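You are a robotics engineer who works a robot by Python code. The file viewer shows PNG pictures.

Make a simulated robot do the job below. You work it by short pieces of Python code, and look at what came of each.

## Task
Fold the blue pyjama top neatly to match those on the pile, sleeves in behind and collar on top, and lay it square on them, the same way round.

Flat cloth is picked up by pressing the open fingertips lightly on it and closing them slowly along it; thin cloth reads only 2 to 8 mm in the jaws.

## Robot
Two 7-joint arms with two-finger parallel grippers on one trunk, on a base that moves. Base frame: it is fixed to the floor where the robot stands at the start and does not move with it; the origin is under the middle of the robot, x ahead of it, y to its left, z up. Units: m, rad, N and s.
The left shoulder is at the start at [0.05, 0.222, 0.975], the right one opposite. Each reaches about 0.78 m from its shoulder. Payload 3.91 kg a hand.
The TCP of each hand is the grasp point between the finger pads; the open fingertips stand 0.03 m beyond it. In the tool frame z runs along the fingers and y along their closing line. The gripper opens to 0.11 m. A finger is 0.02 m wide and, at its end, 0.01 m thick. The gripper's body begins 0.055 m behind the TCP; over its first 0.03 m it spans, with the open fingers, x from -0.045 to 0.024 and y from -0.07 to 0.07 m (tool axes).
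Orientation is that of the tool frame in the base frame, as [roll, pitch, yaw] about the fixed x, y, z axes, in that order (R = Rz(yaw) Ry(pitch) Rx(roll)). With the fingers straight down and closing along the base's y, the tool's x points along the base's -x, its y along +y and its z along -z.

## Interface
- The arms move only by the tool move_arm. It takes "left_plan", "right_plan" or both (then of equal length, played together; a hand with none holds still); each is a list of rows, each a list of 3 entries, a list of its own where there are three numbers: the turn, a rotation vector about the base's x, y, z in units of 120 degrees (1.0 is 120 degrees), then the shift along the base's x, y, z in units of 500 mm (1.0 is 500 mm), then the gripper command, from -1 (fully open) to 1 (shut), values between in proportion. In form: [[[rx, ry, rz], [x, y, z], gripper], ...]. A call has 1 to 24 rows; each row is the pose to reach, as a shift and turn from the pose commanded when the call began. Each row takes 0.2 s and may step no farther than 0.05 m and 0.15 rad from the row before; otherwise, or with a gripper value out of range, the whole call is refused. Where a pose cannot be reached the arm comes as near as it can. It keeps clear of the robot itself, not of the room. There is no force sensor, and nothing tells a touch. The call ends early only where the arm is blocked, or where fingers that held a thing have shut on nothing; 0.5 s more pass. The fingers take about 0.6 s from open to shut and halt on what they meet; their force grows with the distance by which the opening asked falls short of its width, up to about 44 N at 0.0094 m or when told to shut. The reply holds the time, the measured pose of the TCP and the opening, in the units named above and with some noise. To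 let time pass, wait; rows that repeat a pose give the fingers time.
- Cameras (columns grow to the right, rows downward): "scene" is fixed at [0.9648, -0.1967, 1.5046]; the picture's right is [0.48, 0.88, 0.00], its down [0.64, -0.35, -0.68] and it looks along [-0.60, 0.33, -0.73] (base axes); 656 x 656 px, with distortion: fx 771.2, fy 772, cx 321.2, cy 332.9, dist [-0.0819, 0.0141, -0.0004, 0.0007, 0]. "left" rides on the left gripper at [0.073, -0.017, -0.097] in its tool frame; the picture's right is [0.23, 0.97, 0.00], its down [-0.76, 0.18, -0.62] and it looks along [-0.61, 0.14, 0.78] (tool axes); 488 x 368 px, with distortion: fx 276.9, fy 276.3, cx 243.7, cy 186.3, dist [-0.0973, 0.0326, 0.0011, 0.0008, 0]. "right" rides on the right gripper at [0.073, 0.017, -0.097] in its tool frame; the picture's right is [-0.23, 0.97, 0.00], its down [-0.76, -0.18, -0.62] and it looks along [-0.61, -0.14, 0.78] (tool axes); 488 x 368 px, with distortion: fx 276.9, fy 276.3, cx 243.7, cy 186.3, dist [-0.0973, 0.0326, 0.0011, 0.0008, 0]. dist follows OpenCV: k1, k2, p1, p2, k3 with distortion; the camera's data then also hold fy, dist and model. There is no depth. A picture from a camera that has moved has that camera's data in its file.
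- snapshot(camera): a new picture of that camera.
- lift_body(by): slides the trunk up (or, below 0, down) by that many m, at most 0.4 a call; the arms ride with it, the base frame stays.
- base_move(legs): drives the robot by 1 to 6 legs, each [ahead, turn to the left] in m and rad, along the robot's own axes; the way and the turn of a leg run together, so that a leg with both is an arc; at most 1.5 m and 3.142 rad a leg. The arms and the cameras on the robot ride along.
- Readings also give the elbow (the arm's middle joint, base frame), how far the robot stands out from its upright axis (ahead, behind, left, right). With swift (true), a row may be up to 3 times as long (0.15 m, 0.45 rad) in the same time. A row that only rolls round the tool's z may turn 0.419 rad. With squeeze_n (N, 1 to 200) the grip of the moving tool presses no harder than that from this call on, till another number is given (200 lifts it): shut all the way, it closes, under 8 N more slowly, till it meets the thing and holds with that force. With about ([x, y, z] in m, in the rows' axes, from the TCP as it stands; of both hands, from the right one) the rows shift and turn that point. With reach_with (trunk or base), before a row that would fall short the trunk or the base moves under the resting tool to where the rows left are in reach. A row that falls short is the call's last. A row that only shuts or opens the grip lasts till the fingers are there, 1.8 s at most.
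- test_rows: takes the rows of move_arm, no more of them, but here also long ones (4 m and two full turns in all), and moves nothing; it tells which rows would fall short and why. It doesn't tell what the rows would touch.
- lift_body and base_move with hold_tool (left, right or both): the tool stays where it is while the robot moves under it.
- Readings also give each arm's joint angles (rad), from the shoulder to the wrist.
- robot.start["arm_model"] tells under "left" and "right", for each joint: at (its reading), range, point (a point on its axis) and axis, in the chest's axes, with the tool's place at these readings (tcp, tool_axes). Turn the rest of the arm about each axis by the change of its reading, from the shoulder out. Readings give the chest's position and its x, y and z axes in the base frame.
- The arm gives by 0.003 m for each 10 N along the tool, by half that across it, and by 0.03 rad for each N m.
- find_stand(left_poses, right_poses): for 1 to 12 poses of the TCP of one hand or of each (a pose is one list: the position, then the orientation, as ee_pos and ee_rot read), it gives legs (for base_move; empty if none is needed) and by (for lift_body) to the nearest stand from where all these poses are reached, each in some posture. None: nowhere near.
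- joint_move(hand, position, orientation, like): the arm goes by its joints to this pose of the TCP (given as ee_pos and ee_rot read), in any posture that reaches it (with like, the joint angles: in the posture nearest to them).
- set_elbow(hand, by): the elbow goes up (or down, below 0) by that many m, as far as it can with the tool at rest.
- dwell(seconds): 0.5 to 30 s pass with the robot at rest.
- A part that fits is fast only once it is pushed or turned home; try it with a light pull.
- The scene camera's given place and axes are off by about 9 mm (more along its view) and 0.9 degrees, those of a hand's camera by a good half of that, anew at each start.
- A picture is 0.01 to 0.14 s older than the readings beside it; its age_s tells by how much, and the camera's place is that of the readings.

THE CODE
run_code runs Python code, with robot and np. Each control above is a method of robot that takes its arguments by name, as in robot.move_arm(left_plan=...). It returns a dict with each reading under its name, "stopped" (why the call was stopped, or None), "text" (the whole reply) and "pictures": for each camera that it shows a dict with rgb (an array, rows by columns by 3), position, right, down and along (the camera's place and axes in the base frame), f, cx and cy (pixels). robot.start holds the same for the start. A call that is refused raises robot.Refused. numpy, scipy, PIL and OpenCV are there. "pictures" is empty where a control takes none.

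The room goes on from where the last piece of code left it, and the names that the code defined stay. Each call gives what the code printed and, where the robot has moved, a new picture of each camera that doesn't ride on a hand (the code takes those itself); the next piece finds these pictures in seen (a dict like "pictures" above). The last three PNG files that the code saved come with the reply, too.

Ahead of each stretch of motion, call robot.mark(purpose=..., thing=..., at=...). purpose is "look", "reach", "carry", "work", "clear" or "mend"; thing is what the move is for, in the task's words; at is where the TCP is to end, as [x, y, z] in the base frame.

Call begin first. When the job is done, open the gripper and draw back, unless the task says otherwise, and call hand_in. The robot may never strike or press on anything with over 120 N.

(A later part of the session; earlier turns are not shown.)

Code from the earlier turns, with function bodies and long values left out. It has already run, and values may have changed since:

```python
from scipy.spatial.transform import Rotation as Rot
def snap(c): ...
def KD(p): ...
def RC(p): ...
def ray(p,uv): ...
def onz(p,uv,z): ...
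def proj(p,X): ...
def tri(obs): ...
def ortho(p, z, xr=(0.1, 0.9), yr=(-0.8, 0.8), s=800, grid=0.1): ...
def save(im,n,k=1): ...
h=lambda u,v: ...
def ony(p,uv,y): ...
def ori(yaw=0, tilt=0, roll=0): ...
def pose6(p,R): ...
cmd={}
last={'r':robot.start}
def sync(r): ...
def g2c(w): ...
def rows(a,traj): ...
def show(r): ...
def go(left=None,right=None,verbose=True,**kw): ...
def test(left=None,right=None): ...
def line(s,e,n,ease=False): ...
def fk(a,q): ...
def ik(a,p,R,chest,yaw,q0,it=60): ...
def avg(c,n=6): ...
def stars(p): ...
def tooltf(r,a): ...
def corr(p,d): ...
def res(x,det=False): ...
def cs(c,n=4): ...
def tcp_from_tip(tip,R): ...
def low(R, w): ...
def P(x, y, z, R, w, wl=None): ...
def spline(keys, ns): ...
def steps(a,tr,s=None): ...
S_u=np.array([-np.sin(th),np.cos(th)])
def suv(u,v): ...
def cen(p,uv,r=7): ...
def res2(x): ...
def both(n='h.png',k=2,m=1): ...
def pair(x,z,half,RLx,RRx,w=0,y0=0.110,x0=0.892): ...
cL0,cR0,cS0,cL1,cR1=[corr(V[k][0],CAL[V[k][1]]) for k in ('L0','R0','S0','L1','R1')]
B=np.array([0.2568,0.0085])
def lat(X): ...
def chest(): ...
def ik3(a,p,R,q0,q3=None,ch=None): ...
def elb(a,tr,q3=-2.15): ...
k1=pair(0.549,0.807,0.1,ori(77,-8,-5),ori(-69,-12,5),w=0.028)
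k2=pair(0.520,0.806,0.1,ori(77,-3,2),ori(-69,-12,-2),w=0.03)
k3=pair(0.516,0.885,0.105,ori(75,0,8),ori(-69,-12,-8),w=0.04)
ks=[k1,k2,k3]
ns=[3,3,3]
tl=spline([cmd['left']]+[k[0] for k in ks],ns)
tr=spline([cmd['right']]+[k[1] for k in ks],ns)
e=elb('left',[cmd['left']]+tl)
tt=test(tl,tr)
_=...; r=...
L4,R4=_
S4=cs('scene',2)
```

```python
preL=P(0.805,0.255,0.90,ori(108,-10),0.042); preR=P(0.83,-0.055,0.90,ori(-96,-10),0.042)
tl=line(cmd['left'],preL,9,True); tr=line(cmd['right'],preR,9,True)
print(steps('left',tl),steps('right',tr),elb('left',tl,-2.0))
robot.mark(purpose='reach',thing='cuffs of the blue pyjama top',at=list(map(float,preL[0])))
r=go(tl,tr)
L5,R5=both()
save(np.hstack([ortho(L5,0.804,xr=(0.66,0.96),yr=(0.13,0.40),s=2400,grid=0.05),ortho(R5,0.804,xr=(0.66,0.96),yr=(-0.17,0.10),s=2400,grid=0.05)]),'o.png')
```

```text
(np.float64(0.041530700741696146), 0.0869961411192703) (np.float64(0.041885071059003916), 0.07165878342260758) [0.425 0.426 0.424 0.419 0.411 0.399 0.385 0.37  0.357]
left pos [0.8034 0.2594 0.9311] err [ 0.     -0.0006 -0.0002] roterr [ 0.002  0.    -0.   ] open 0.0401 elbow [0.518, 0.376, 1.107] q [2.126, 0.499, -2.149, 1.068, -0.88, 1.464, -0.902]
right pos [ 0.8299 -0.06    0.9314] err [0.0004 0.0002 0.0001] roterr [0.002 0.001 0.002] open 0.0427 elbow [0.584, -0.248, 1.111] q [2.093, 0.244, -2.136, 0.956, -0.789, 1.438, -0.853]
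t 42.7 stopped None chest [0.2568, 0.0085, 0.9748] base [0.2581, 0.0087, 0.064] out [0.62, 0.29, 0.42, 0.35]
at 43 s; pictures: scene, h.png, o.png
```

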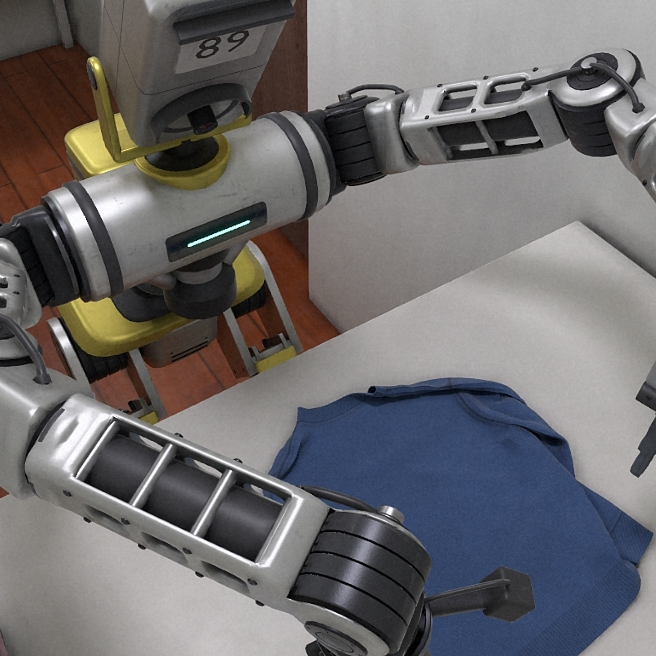

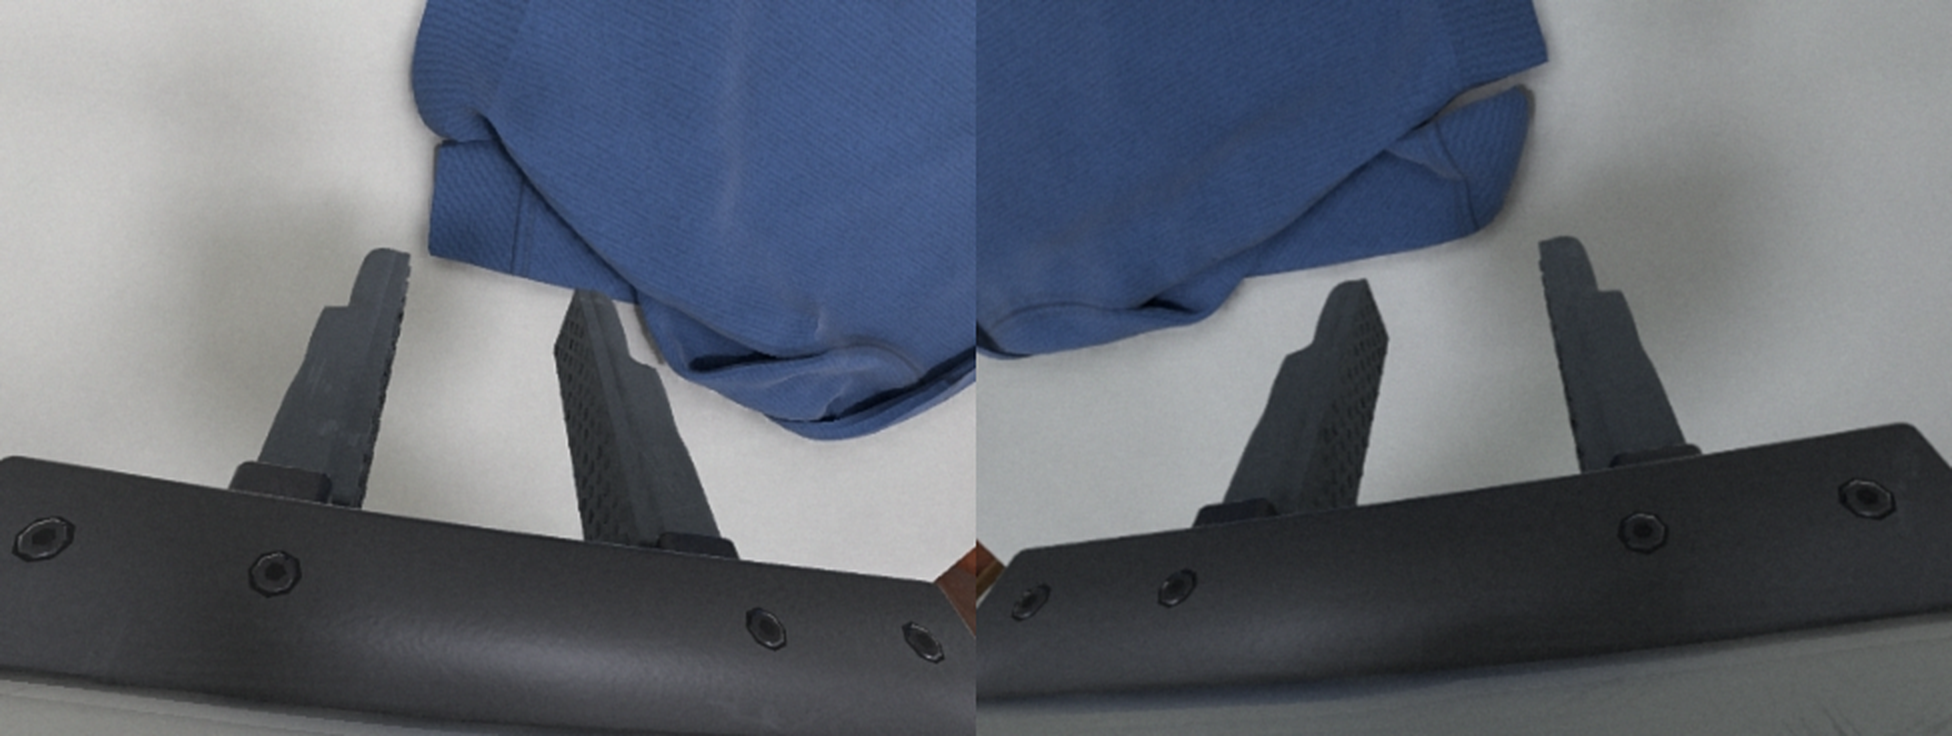

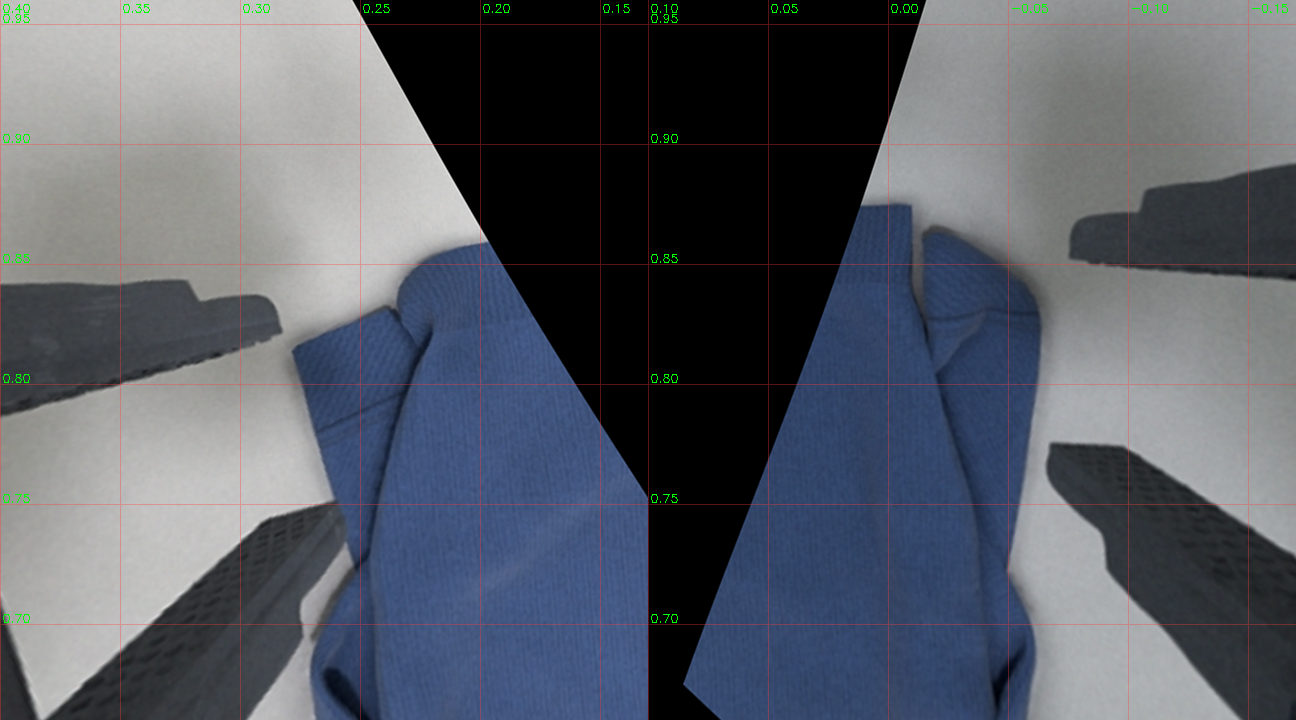

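```python
RL=ori(110,-4); RR=ori(-96,-6)
gL=np.array([0.8035,0.2565]); gR=np.array([0.827,-0.042])
aL=P(*gL,0.815,RL,0.042); aR=P(*gR,0.815,RR,0.042)
dL=P(*gL,0.7988,RL,0.042); dR=P(*gR,0.7988,RR,0.042)
cL=P(*gL,0.7992,RL,0); cR=P(*gR,0.7992,RR,0)
robot.mark(purpose='reach',thing='cuffs of the blue pyjama top',at=list(map(float,dL[0])))
tl=spline([cmd['left'],aL,dL],[3,3])+[dL]+line(dL,cL,7); tr=spline([cmd['right'],aR,dR],[3,3])+[dR]+line(dR,cR,7)
print(steps('left',tl),steps('right',tr))
r=go(tl,tr)
_=both()
```

```text
(np.float64(0.038031470111698634), 0.036793089725637364) (np.float64(0.03861194676410485), 0.023271056693257724)
STOPPED time: 51.9
left_ee_pos: [0.8027, 0.2583, 0.8325]
left_ee_rot: [3.142, -0.07, -1.22]
left_opening: 0.006
left_joint angles: [1.984, 0.497, -2.187, 1.176, -1.019, 1.311, -0.787]
left_elbow: [0.535, 0.377, 1.073]
right_ee_pos: [0.8269, -0.045, 0.8334]
right_ee_rot: [3.14, -0.106, 1.468]
right_opening: 0.0067
right_joint angles: [1.953, 0.218, -2.169, 1.056, -0.908, 1.274, -0.764]
right_elbow: [0.601, -0.24, 1.074]
left joints allow a turn about the tool's z of: [2.269, -3.84]
right joints allow a turn about the tool's z of: [3.84, -2.269]
trunk travel left (down, up): [-0.217, 0.266]
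robot x, y, heading: [0.2581, 0.0087, 0.064]
stands out: [0.62, 0.29, 0.42, 0.34]
chest position: [0.2568, 0.0085, 0.9748]
chest axes: [[0.9978, 0.0656, 0.0002], [-0.0656, 0.9978, 0.0], [-0.0002, 0.0, 1.0]]
stopped in row 13 (left hand): the held thing left the tool; the commanded pose is now the measured one
left pos [0.8027 0.2583 0.8325] err [-0.0001 -0.0002  0.0027] roterr [-0.    -0.     0.002] open 0.006 elbow [0.535, 0.377, 1.073] q [1.984, 0.497, -2.187, 1.176, -1.019, 1.311, -0.787]
right pos [ 0.8269 -0.045   0.8334] err [0.0002 0.0001 0.0033] roterr [ 0.001 -0.002  0.002] open 0.0067 elbow [0.601, -0.24, 1.074] q [1.953, 0.218, -2.169, 1.056, -0.908, 1.274, -0.764]
t 51.9 stopped stopped in row 13 (left hand): the held thing left the tool; the commanded pose is now the measured one chest [0.2568, 0.0085, 0.9748] base [0.2581, 0.0087, 0.064] out [0.62, 0.29, 0.42, 0.34]
at 52 s; pictures: scene, h.png
```

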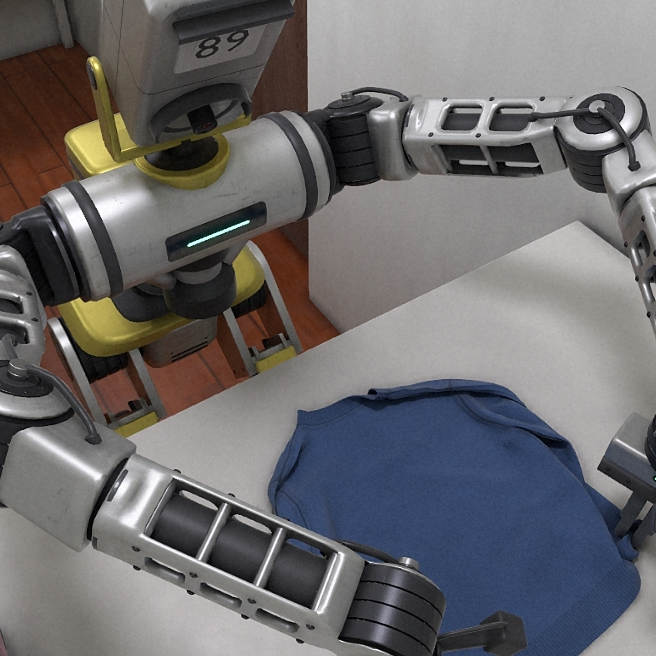

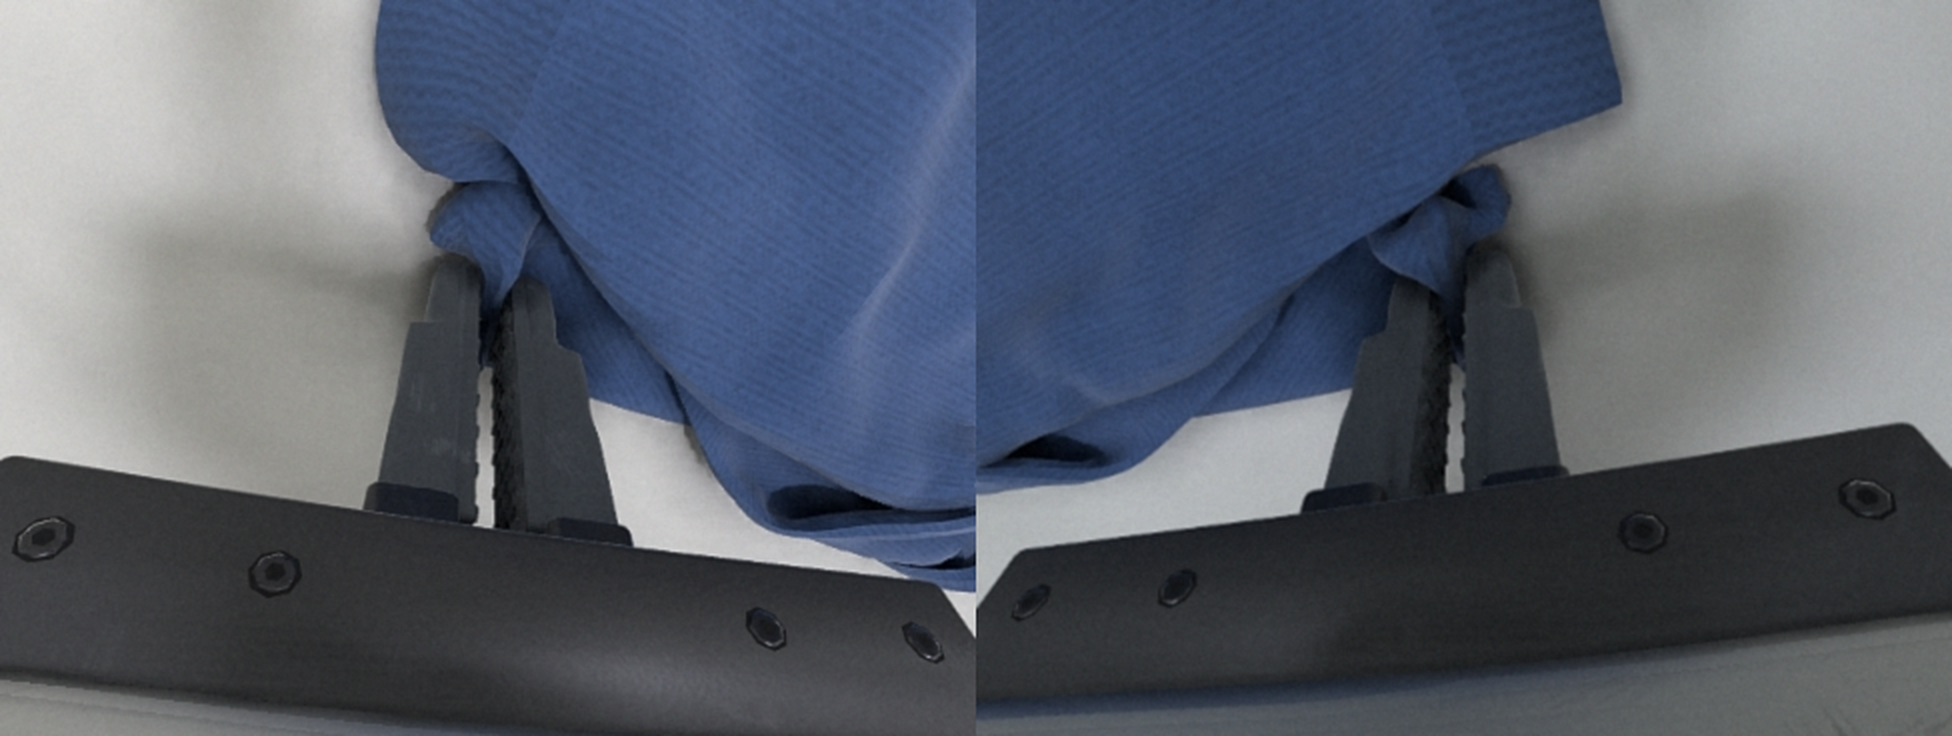

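```python
sync(r); cmd['left'][2]=0.006; cmd['right'][2]=0.006
def frame(o,deg):
    a=np.radians(deg); o=np.array(o,float); ev=-np.array([np.cos(a),np.sin(a)]); eu=np.array([-np.sin(a),np.cos(a)])
    return lambda u,v:o+u*eu+v*ev
F=frame((0.868,0.120),5.5)
c0L=(cmd['left'][0],cmd['left'][1],0); c0R=(cmd['right'][0],cmd['right'][1],0)
kl=[P(*F(0.185,0.035),0.828,ori(118,-4),0),P(*F(0.275,0.065),0.835,ori(135,-4),0),P(*F(0.347,0.122),0.818,ori(148,-4),0)]
kr=[P(*F(-0.195,0.035),0.828,ori(-106,-5),0),P(*F(-0.275,0.065),0.835,ori(-124,-4),0),P(*F(-0.347,0.122),0.818,ori(-137,-4),0)]
tl=[c0L]+spline([c0L]+kl,[3,4,5]); tr=[c0R]+spline([c0R]+kr,[3,4,5])
print(steps('left',tl),steps('right',tr),elb('left',tl,-2.0)); tt=test(tl,tr); print(tt)
if 'every row' in tt:
    robot.mark(purpose='work',thing='spread the sleeves of the blue pyjama top',at=list(map(float,tl[-1][0])))
    r=go(tl,tr)
    L6,R6=both()
    S6=cs('scene',1)
    save(ortho(S6,0.803,xr=(0.45,0.92),yr=(-0.3,0.52),s=1800,grid=0.05),'o.png')
```

```text
(np.float64(0.02650770342298733), 0.07417649320975912) (np.float64(0.023626828697226675), 0.07865992940709858) [0.359 0.358 0.36  0.365 0.376 0.393 0.41  0.425 0.437 0.448 0.459 0.469
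 0.479]
every row is in reach
left pos [0.7123 0.4542 0.848 ] err [ 0.0008 -0.0006 -0.0006] roterr [0.001 0.004 0.   ] open 0.0031 elbow [0.415, 0.496, 1.046] q [2.107, 1.075, -2.142, 1.407, -1.288, 1.464, -0.372]
right pos [ 0.7791 -0.2383  0.8475] err [ 0.0008  0.0002 -0.0011] roterr [-0.002  0.     0.   ] open 0.0043 elbow [0.528, -0.401, 1.075] q [2.1, 0.808, -2.162, 1.511, -1.192, 1.344, -0.12]
t 55.5 stopped None chest [0.257, 0.0086, 0.9753] base [0.2581, 0.0087, 0.064] out [0.59, 0.29, 0.54, 0.5]
at 56 s; pictures: scene, h.png, o.png
```

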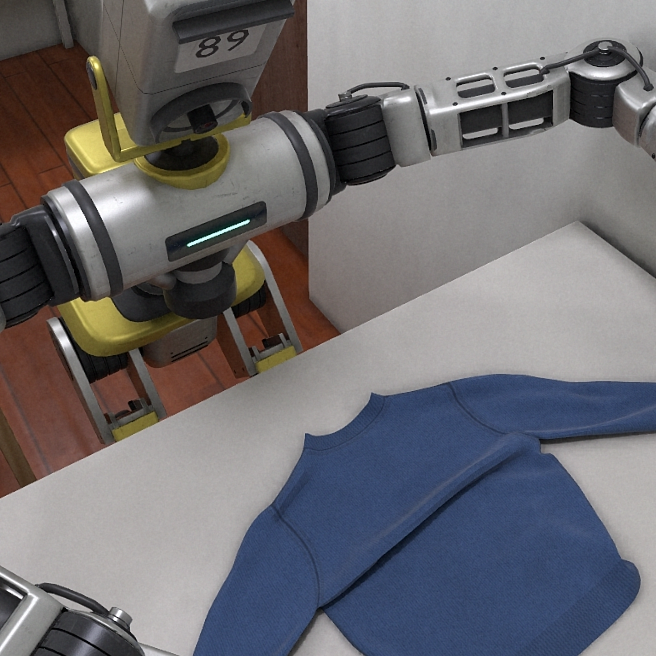

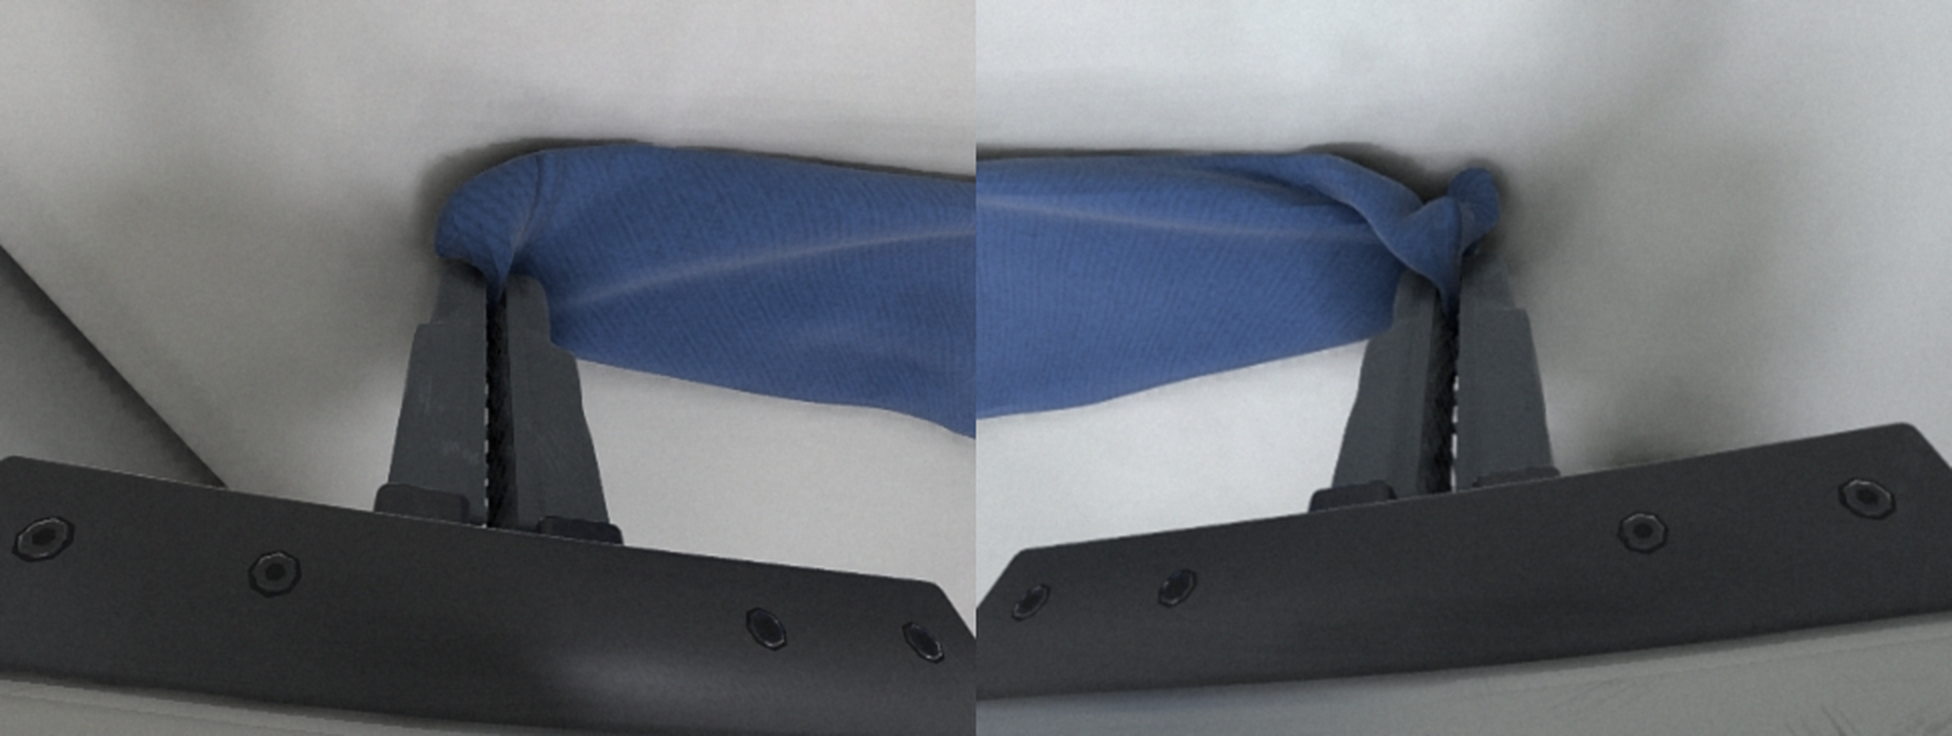

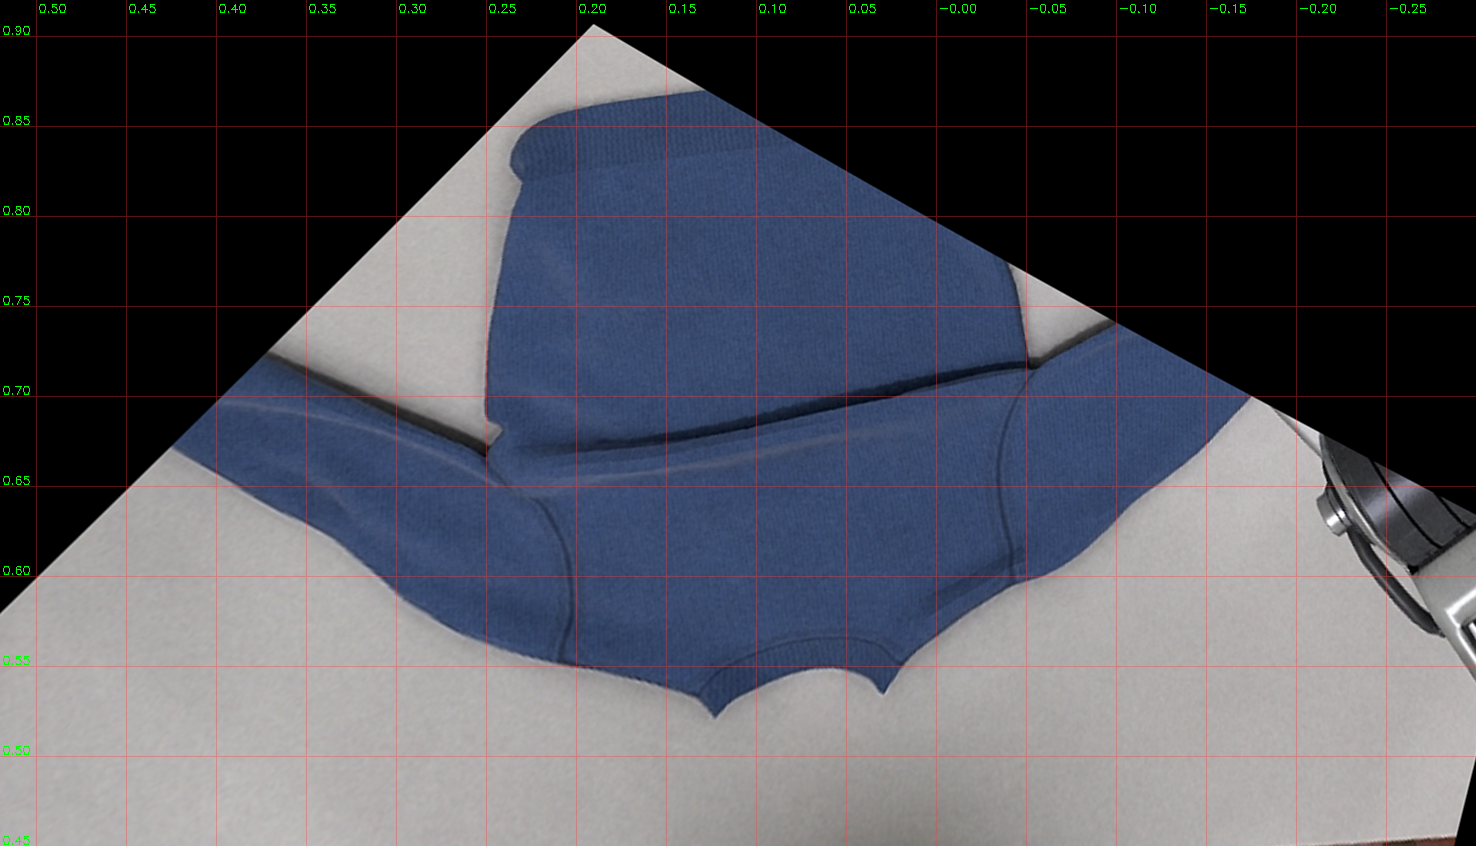

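```python
def lean(yaw,dx=0,dy=0):
    # fingers lean by dx degrees toward base +x and dy degrees toward base +y
    return Rot.from_rotvec(np.radians([dy,-dx,0]))*ori(yaw)
c,yw=chest()
for dz in (0,-0.06):
  for x in (0.70,0.60):
    for dx,dy in ((0,0),(0,20),(0,35),(-15,30),(-25,35),(0,45),(-20,45)):
        p=P(x,0.447,0.81,lean(170,dx,dy),0)
        q=np.array(r['left_joint angles'])
        for t in line(cmd['left'],p,5):
            q,e,el=ik3('left',t[0],t[1],q,-2.15,(c+[0,0,dz],yw))
        print(dz,x,dx,dy,round(e,4),round(float((el[:2]-B)@S_u),3),np.round(q,2))
save(S6['rgb'][350:656,170:656],'a.png',3)
```

```text
0 0.7 0 0 0.0002 0.475 [ 2.1   1.07 -2.15  1.46 -1.32  1.5   0.06]
0 0.7 0 20 0.0 0.461 [ 2.1   0.99 -2.15  1.62 -1.61  1.59  0.31]
0 0.7 0 35 0.0 0.444 [ 2.04  0.9  -2.15  1.7  -1.8   1.71  0.46]
0 0.7 -15 30 0.0 0.416 [ 1.98  0.77 -2.15  1.4  -1.59  1.82  0.26]
0 0.7 -25 35 0.0 0.386 [ 1.9   0.64 -2.15  1.22 -1.59  1.96  0.18]
0 0.7 0 45 0.0001 0.431 [ 1.99  0.84 -2.15  1.72 -1.92  1.81  0.55]
0 0.7 -20 45 0.0 0.389 [ 1.9   0.65 -2.15  1.37 -1.74  1.97  0.32]
0 0.6 0 0 0.0 0.514 [ 2.27  1.43 -2.15  1.88 -1.45  1.65  0.18]
0 0.6 0 20 0.0 0.505 [ 2.23  1.31 -2.15  2.04 -1.69  1.75  0.42]
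0 0.6 0 35 0.0 0.492 [ 2.14  1.19 -2.15  2.12 -1.85  1.87  0.58]
0 0.6 -15 30 0.0 0.475 [ 2.1   1.07 -2.15  1.88 -1.63  1.93  0.45]
0 0.6 -25 35 0.0 0.453 [ 2.02  0.95 -2.15  1.75 -1.59  2.04  0.44]
0 0.6 0 45 0.0001 0.48 [ 2.06  1.11 -2.15  2.15 -1.95  1.97  0.69]
0 0.6 -20 45 0.0 0.45 [ 1.99  0.93 -2.15  1.87 -1.72  2.08  0.56]
-0.06 0.7 0 0 0.0002 0.468 [ 2.22  1.03 -2.15  1.4  -1.26  1.63  0.04]
-0.06 0.7 0 20 0.0 0.455 [ 2.22  0.95 -2.15  1.57 -1.53  1.7   0.24]
-0.06 0.7 0 35 0.0 0.44 [ 2.18  0.88 -2.15  1.66 -1.72  1.79  0.38]
-0.06 0.7 -15 30 0.0 0.411 [ 2.1   0.74 -2.15  1.35 -1.54  1.91  0.19]
-0.06 0.7 -25 35 0.0 0.382 [ 2.01  0.63 -2.15  1.19 -1.57  2.05  0.11]
-0.06 0.7 0 45 0.0 0.429 [ 2.13  0.83 -2.15  1.7  -1.84  1.88  0.45]
-0.06 0.7 -20 45 0.0 0.387 [ 2.02  0.65 -2.15  1.35 -1.7   2.05  0.24]
-0.06 0.6 0 0 0.0 0.511 [ 2.42  1.38 -2.15  1.82 -1.36  1.79  0.18]
-0.06 0.6 0 20 0.0 0.501 [ 2.39  1.27 -2.15  1.99 -1.58  1.87  0.37]
-0.06 0.6 0 35 0.0 0.489 [ 2.32  1.16 -2.15  2.08 -1.73  1.96  0.5 ]
-0.06 0.6 -15 30 0.0 0.471 [ 2.25  1.05 -2.15  1.84 -1.54  2.03  0.39]
-0.06 0.6 -25 35 0.0 0.451 [ 2.16  0.93 -2.15  1.73 -1.52  2.14  0.37]
-0.06 0.6 0 45 0.0 0.478 [ 2.25  1.09 -2.15  2.13 -1.84  2.04  0.59]
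-0.06 0.6 -20 45 0.0 0.449 [ 2.15  0.92 -2.15  1.85 -1.65  2.17  0.48]
at 56 s; pictures: a.png
```

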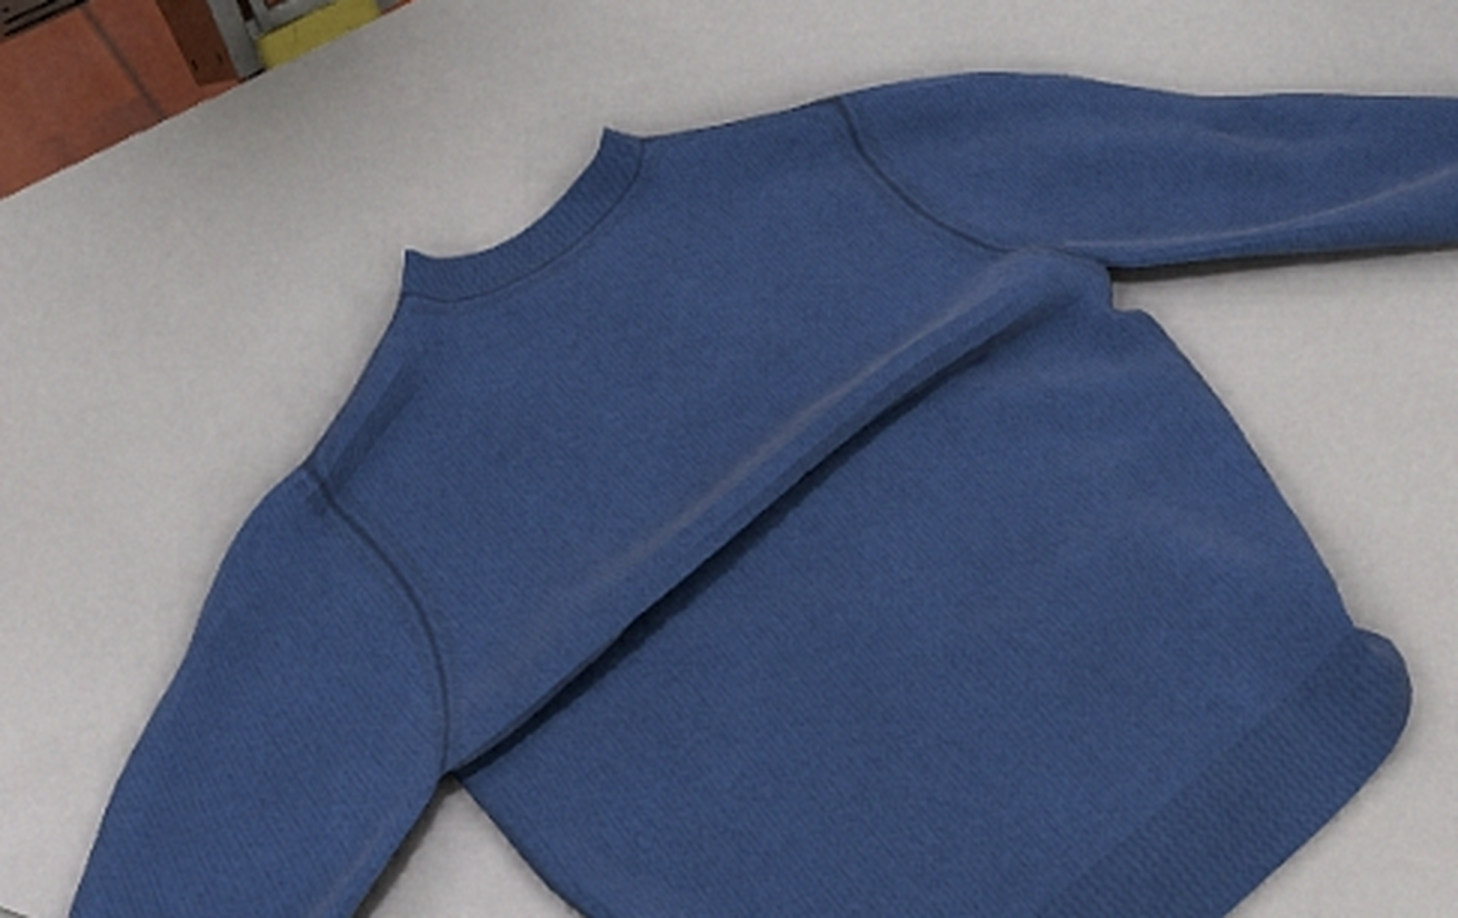

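```python
def tip(pose): return pose[0]+pose[1].apply([0,0,0.03])
def run(tl=None,tr=None,lim=0.465,skip=0,**kw):
    ok=True
    for a,t in (('left',tl),('right',tr)):
        if t:
            st=steps(a,t)
            if st[0]>0.05 or st[1]>0.15: print(a,'steps',st); ok=False
    if tl:
        e=elb('left',tl,-2.1)
        if e[skip:].max()>lim: print('elbow',e); ok=False
    n=len(tl or tr)
    sub=(lambda t:t if (t is None or n<=24) else t[n-1::-2][::-1])
    tt=test(sub(tl),sub(tr))
    if 'every row' not in tt: print(tt); ok=False
    if not ok: print('NOT RUN'); return None
    r=go(tl,tr,**kw)
    if r['stopped']: 
        sync(r)
        for a in ('left','right'): cmd[a][2]=r[a+'_opening']
    return r
tL,tR=tip(cmd['left']),tip(cmd['right'])
kl=[P(tL[0],tL[1]-0.002,0.809,lean(149,0,6),0.0),P(tL[0],tL[1]-0.002,0.811,lean(150,0,10),0.035),P(tL[0]+0.015,tL[1]-0.012,0.87,lean(156,3,12),0.04),P(0.83,0.205,0.90,lean(185,16,0),0.04)]
kr=[P(tR[0],tR[1]+0.002,0.809,ori(-137,-2),0.0),P(tR[0],tR[1]+0.002,0.811,ori(-138,0),0.035),P(tR[0]+0.008,tR[1]+0.012,0.87,lean(-146,5,0),0.04),P(0.85,0.03,0.90,lean(-175,22,10),0.04)]
ns=[2,3,3,9]
tl=spline([cmd['left']]+kl,ns); tr=spline([cmd['right']]+kr,ns)
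print(elb('left',tl,-2.15))
robot.mark(purpose='mend',thing='pleat across the back of the blue pyjama top',at=list(map(float,tl[-1][0])))
r=run(tl,tr,lim=0.481)
if r:
    L7,R7=both()
    save(np.hstack([ortho(L7,0.803,xr=(0.45,0.95),yr=(0.0,0.45),s=1800,grid=0.05),ortho(R7,0.803,xr=(0.45,0.95),yr=(-0.25,0.2),s=1800,grid=0.05)]),'o.png')
```

```text
[0.471 0.465 0.464 0.463 0.462 0.461 0.455 0.449 0.445 0.44  0.433 0.424
 0.412 0.396 0.377 0.353 0.324]
left pos [0.8221 0.2047 0.9314] err [ 0.0004 -0.0003 -0.0009] roterr [-0.001 -0.003  0.005] open 0.0406 elbow [0.528, 0.363, 1.104] q [2.087, 0.452, -1.977, 1.253, -1.255, 1.347, 0.752]
right pos [0.8393 0.0252 0.9343] err [ 0.0005  0.0003 -0.001 ] roterr [ 0.     0.002 -0.003] open 0.0408 elbow [0.581, -0.225, 1.121] q [2.117, 0.169, -2.039, 1.18, -1.15, 1.117, 0.892]
t 59.7 stopped None chest [0.2569, 0.0085, 0.975] base [0.2581, 0.0087, 0.064] out [0.64, 0.29, 0.41, 0.33]
at 60 s; pictures: scene, h.png, o.png
```

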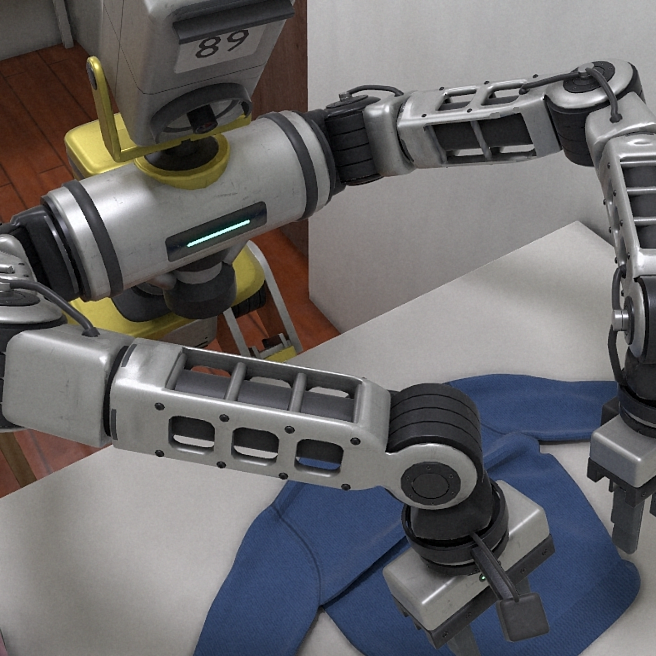

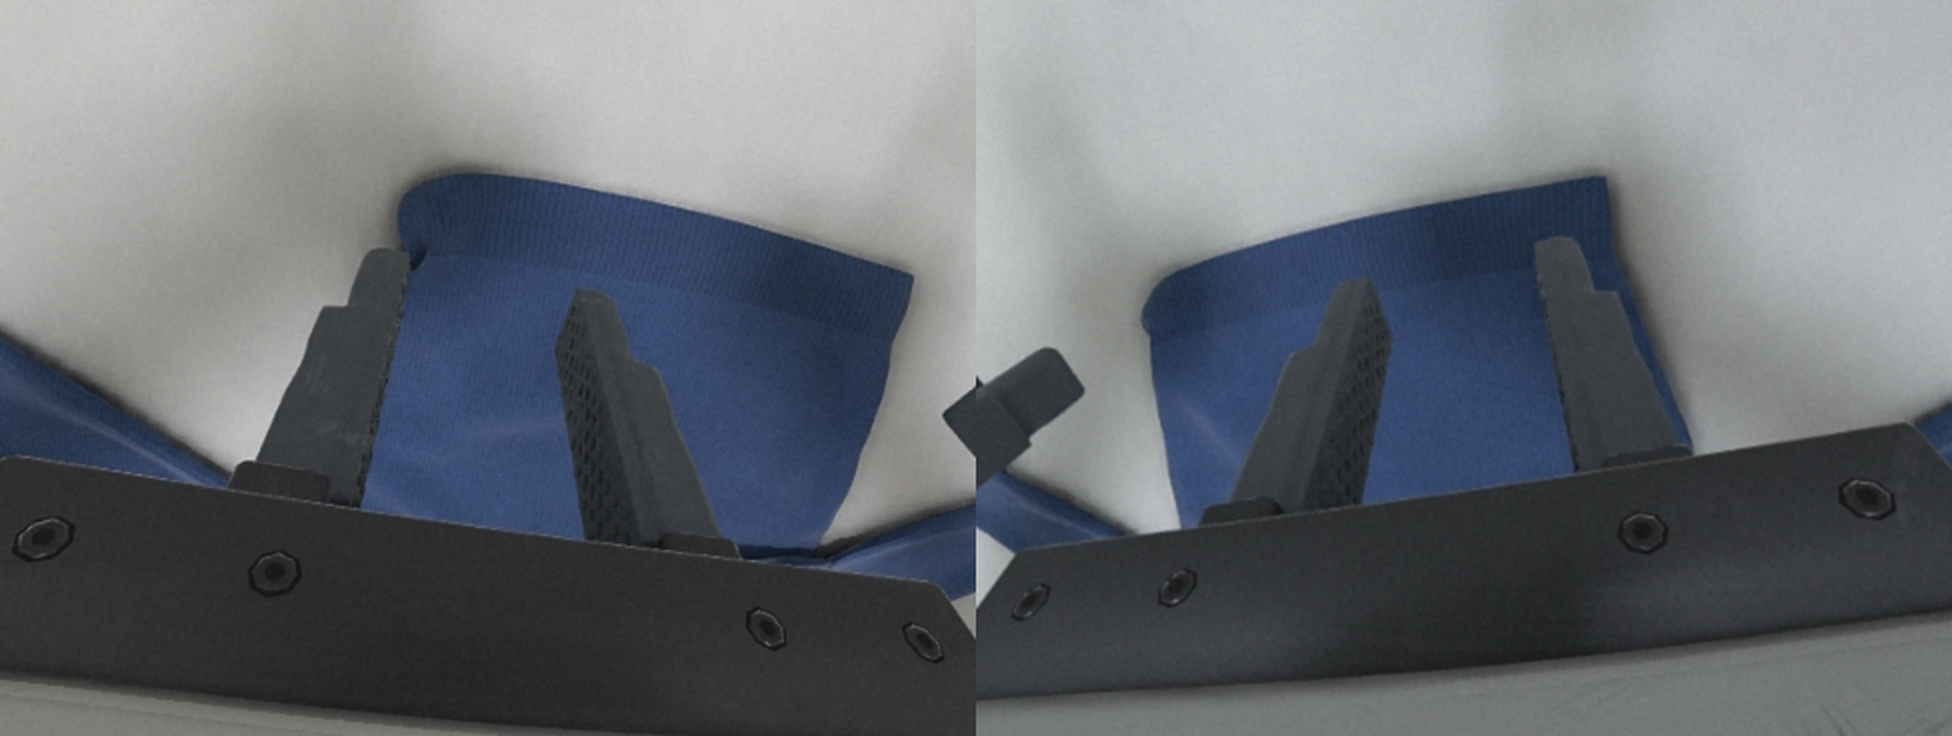

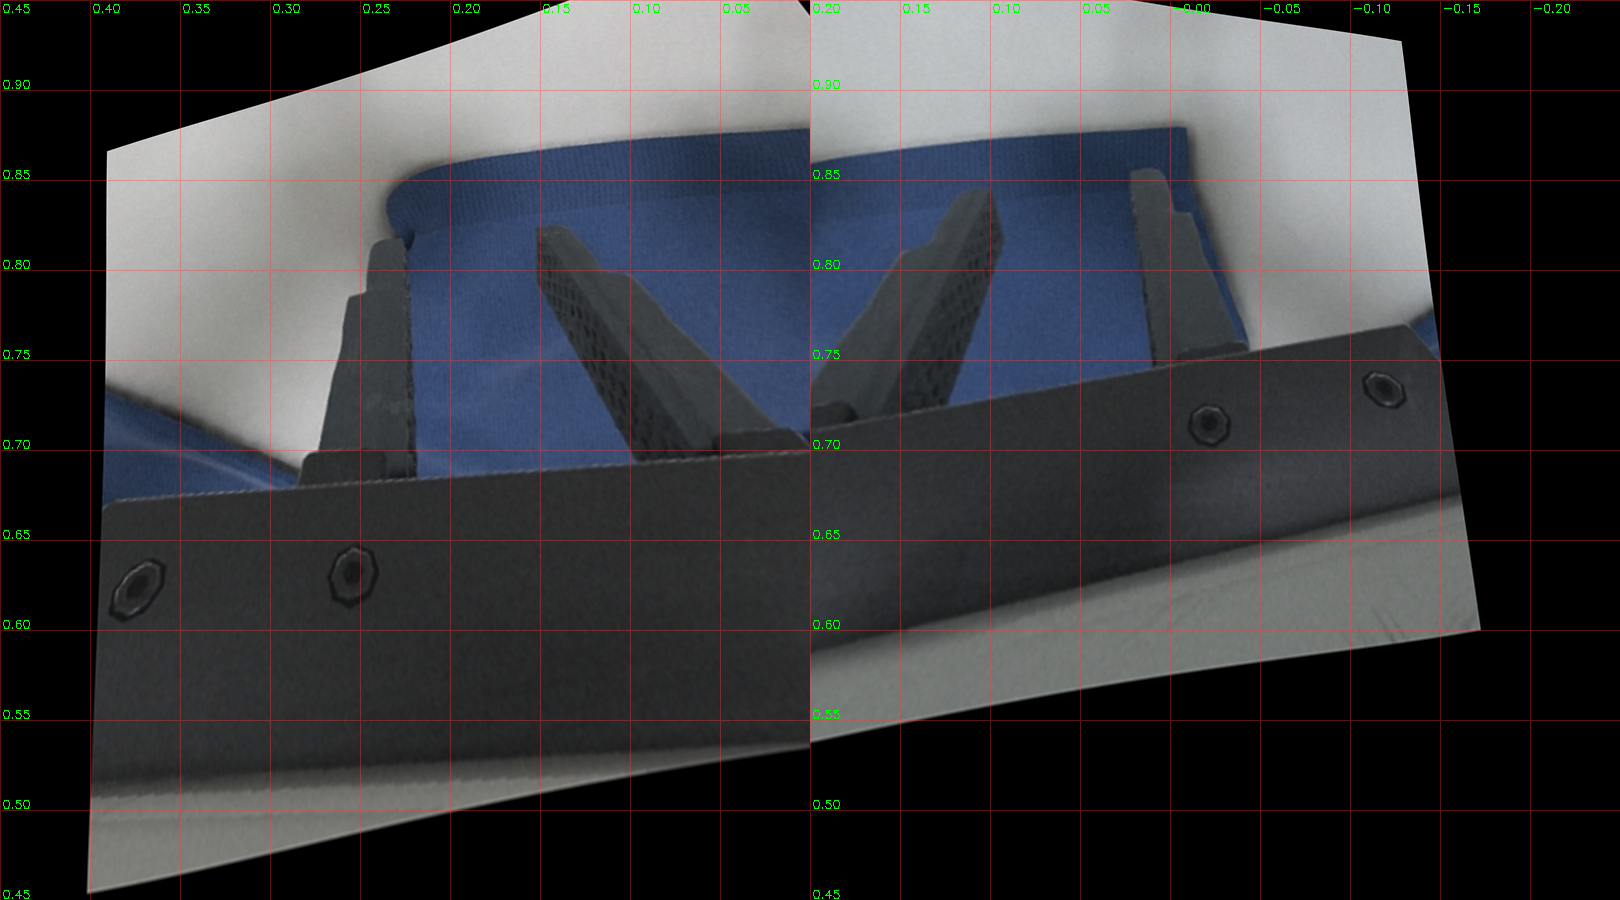

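```python
RL=ori(187,-18); RR=ori(-173,-24)
pL=np.array([0.818,0.192]); pR=np.array([0.845,0.026])
eL=pL+[0.033,0.011]; eR=pR+[0.048,0.011]
kl=[P(*pL,0.815,RL,0.04),P(*pL,0.800,RL,0.04),P(*eL,0.800,RL,0.04)]
kr=[P(*pR,0.815,RR,0.04),P(*pR,0.800,RR,0.04),P(*eR,0.800,RR,0.04)]
tl=spline([cmd['left']]+kl[:2],[3,2])+line(kl[1],kl[2],5,True); tr=spline([cmd['right']]+kr[:2],[3,2])+line(kr[1],kr[2],5,True)
robot.mark(purpose='mend',thing='pleat across the back of the blue pyjama top',at=list(map(float,tl[-1][0])))
r=run(tl,tr)
if r:
    L8,R8=both()
    S8=cs('scene',1)
    save(ortho(S8,0.803,xr=(0.45,0.92),yr=(-0.3,0.52),s=1800,grid=0.05),'o.png')
```

```text
left pos [0.8416 0.2011 0.8344] err [-0.0002 -0.0008  0.0028] roterr [ 0.002 -0.007  0.   ] open 0.0406 elbow [0.549, 0.356, 1.063] q [1.925, 0.421, -2.046, 1.276, -1.408, 1.157, 0.869]
right pos [0.8797 0.0355 0.8335] err [-0.0012 -0.      0.002 ] roterr [-0.003 -0.005 -0.004] open 0.0396 elbow [0.604, -0.174, 1.064] q [1.915, -0.003, -2.166, 0.963, -1.26, 1.026, 0.853]
t 62.1 stopped None chest [0.256, 0.0083, 0.9745] base [0.2581, 0.0087, 0.064] out [0.67, 0.29, 0.4, 0.29]
at 62 s; pictures: scene, h.png, o.png
```

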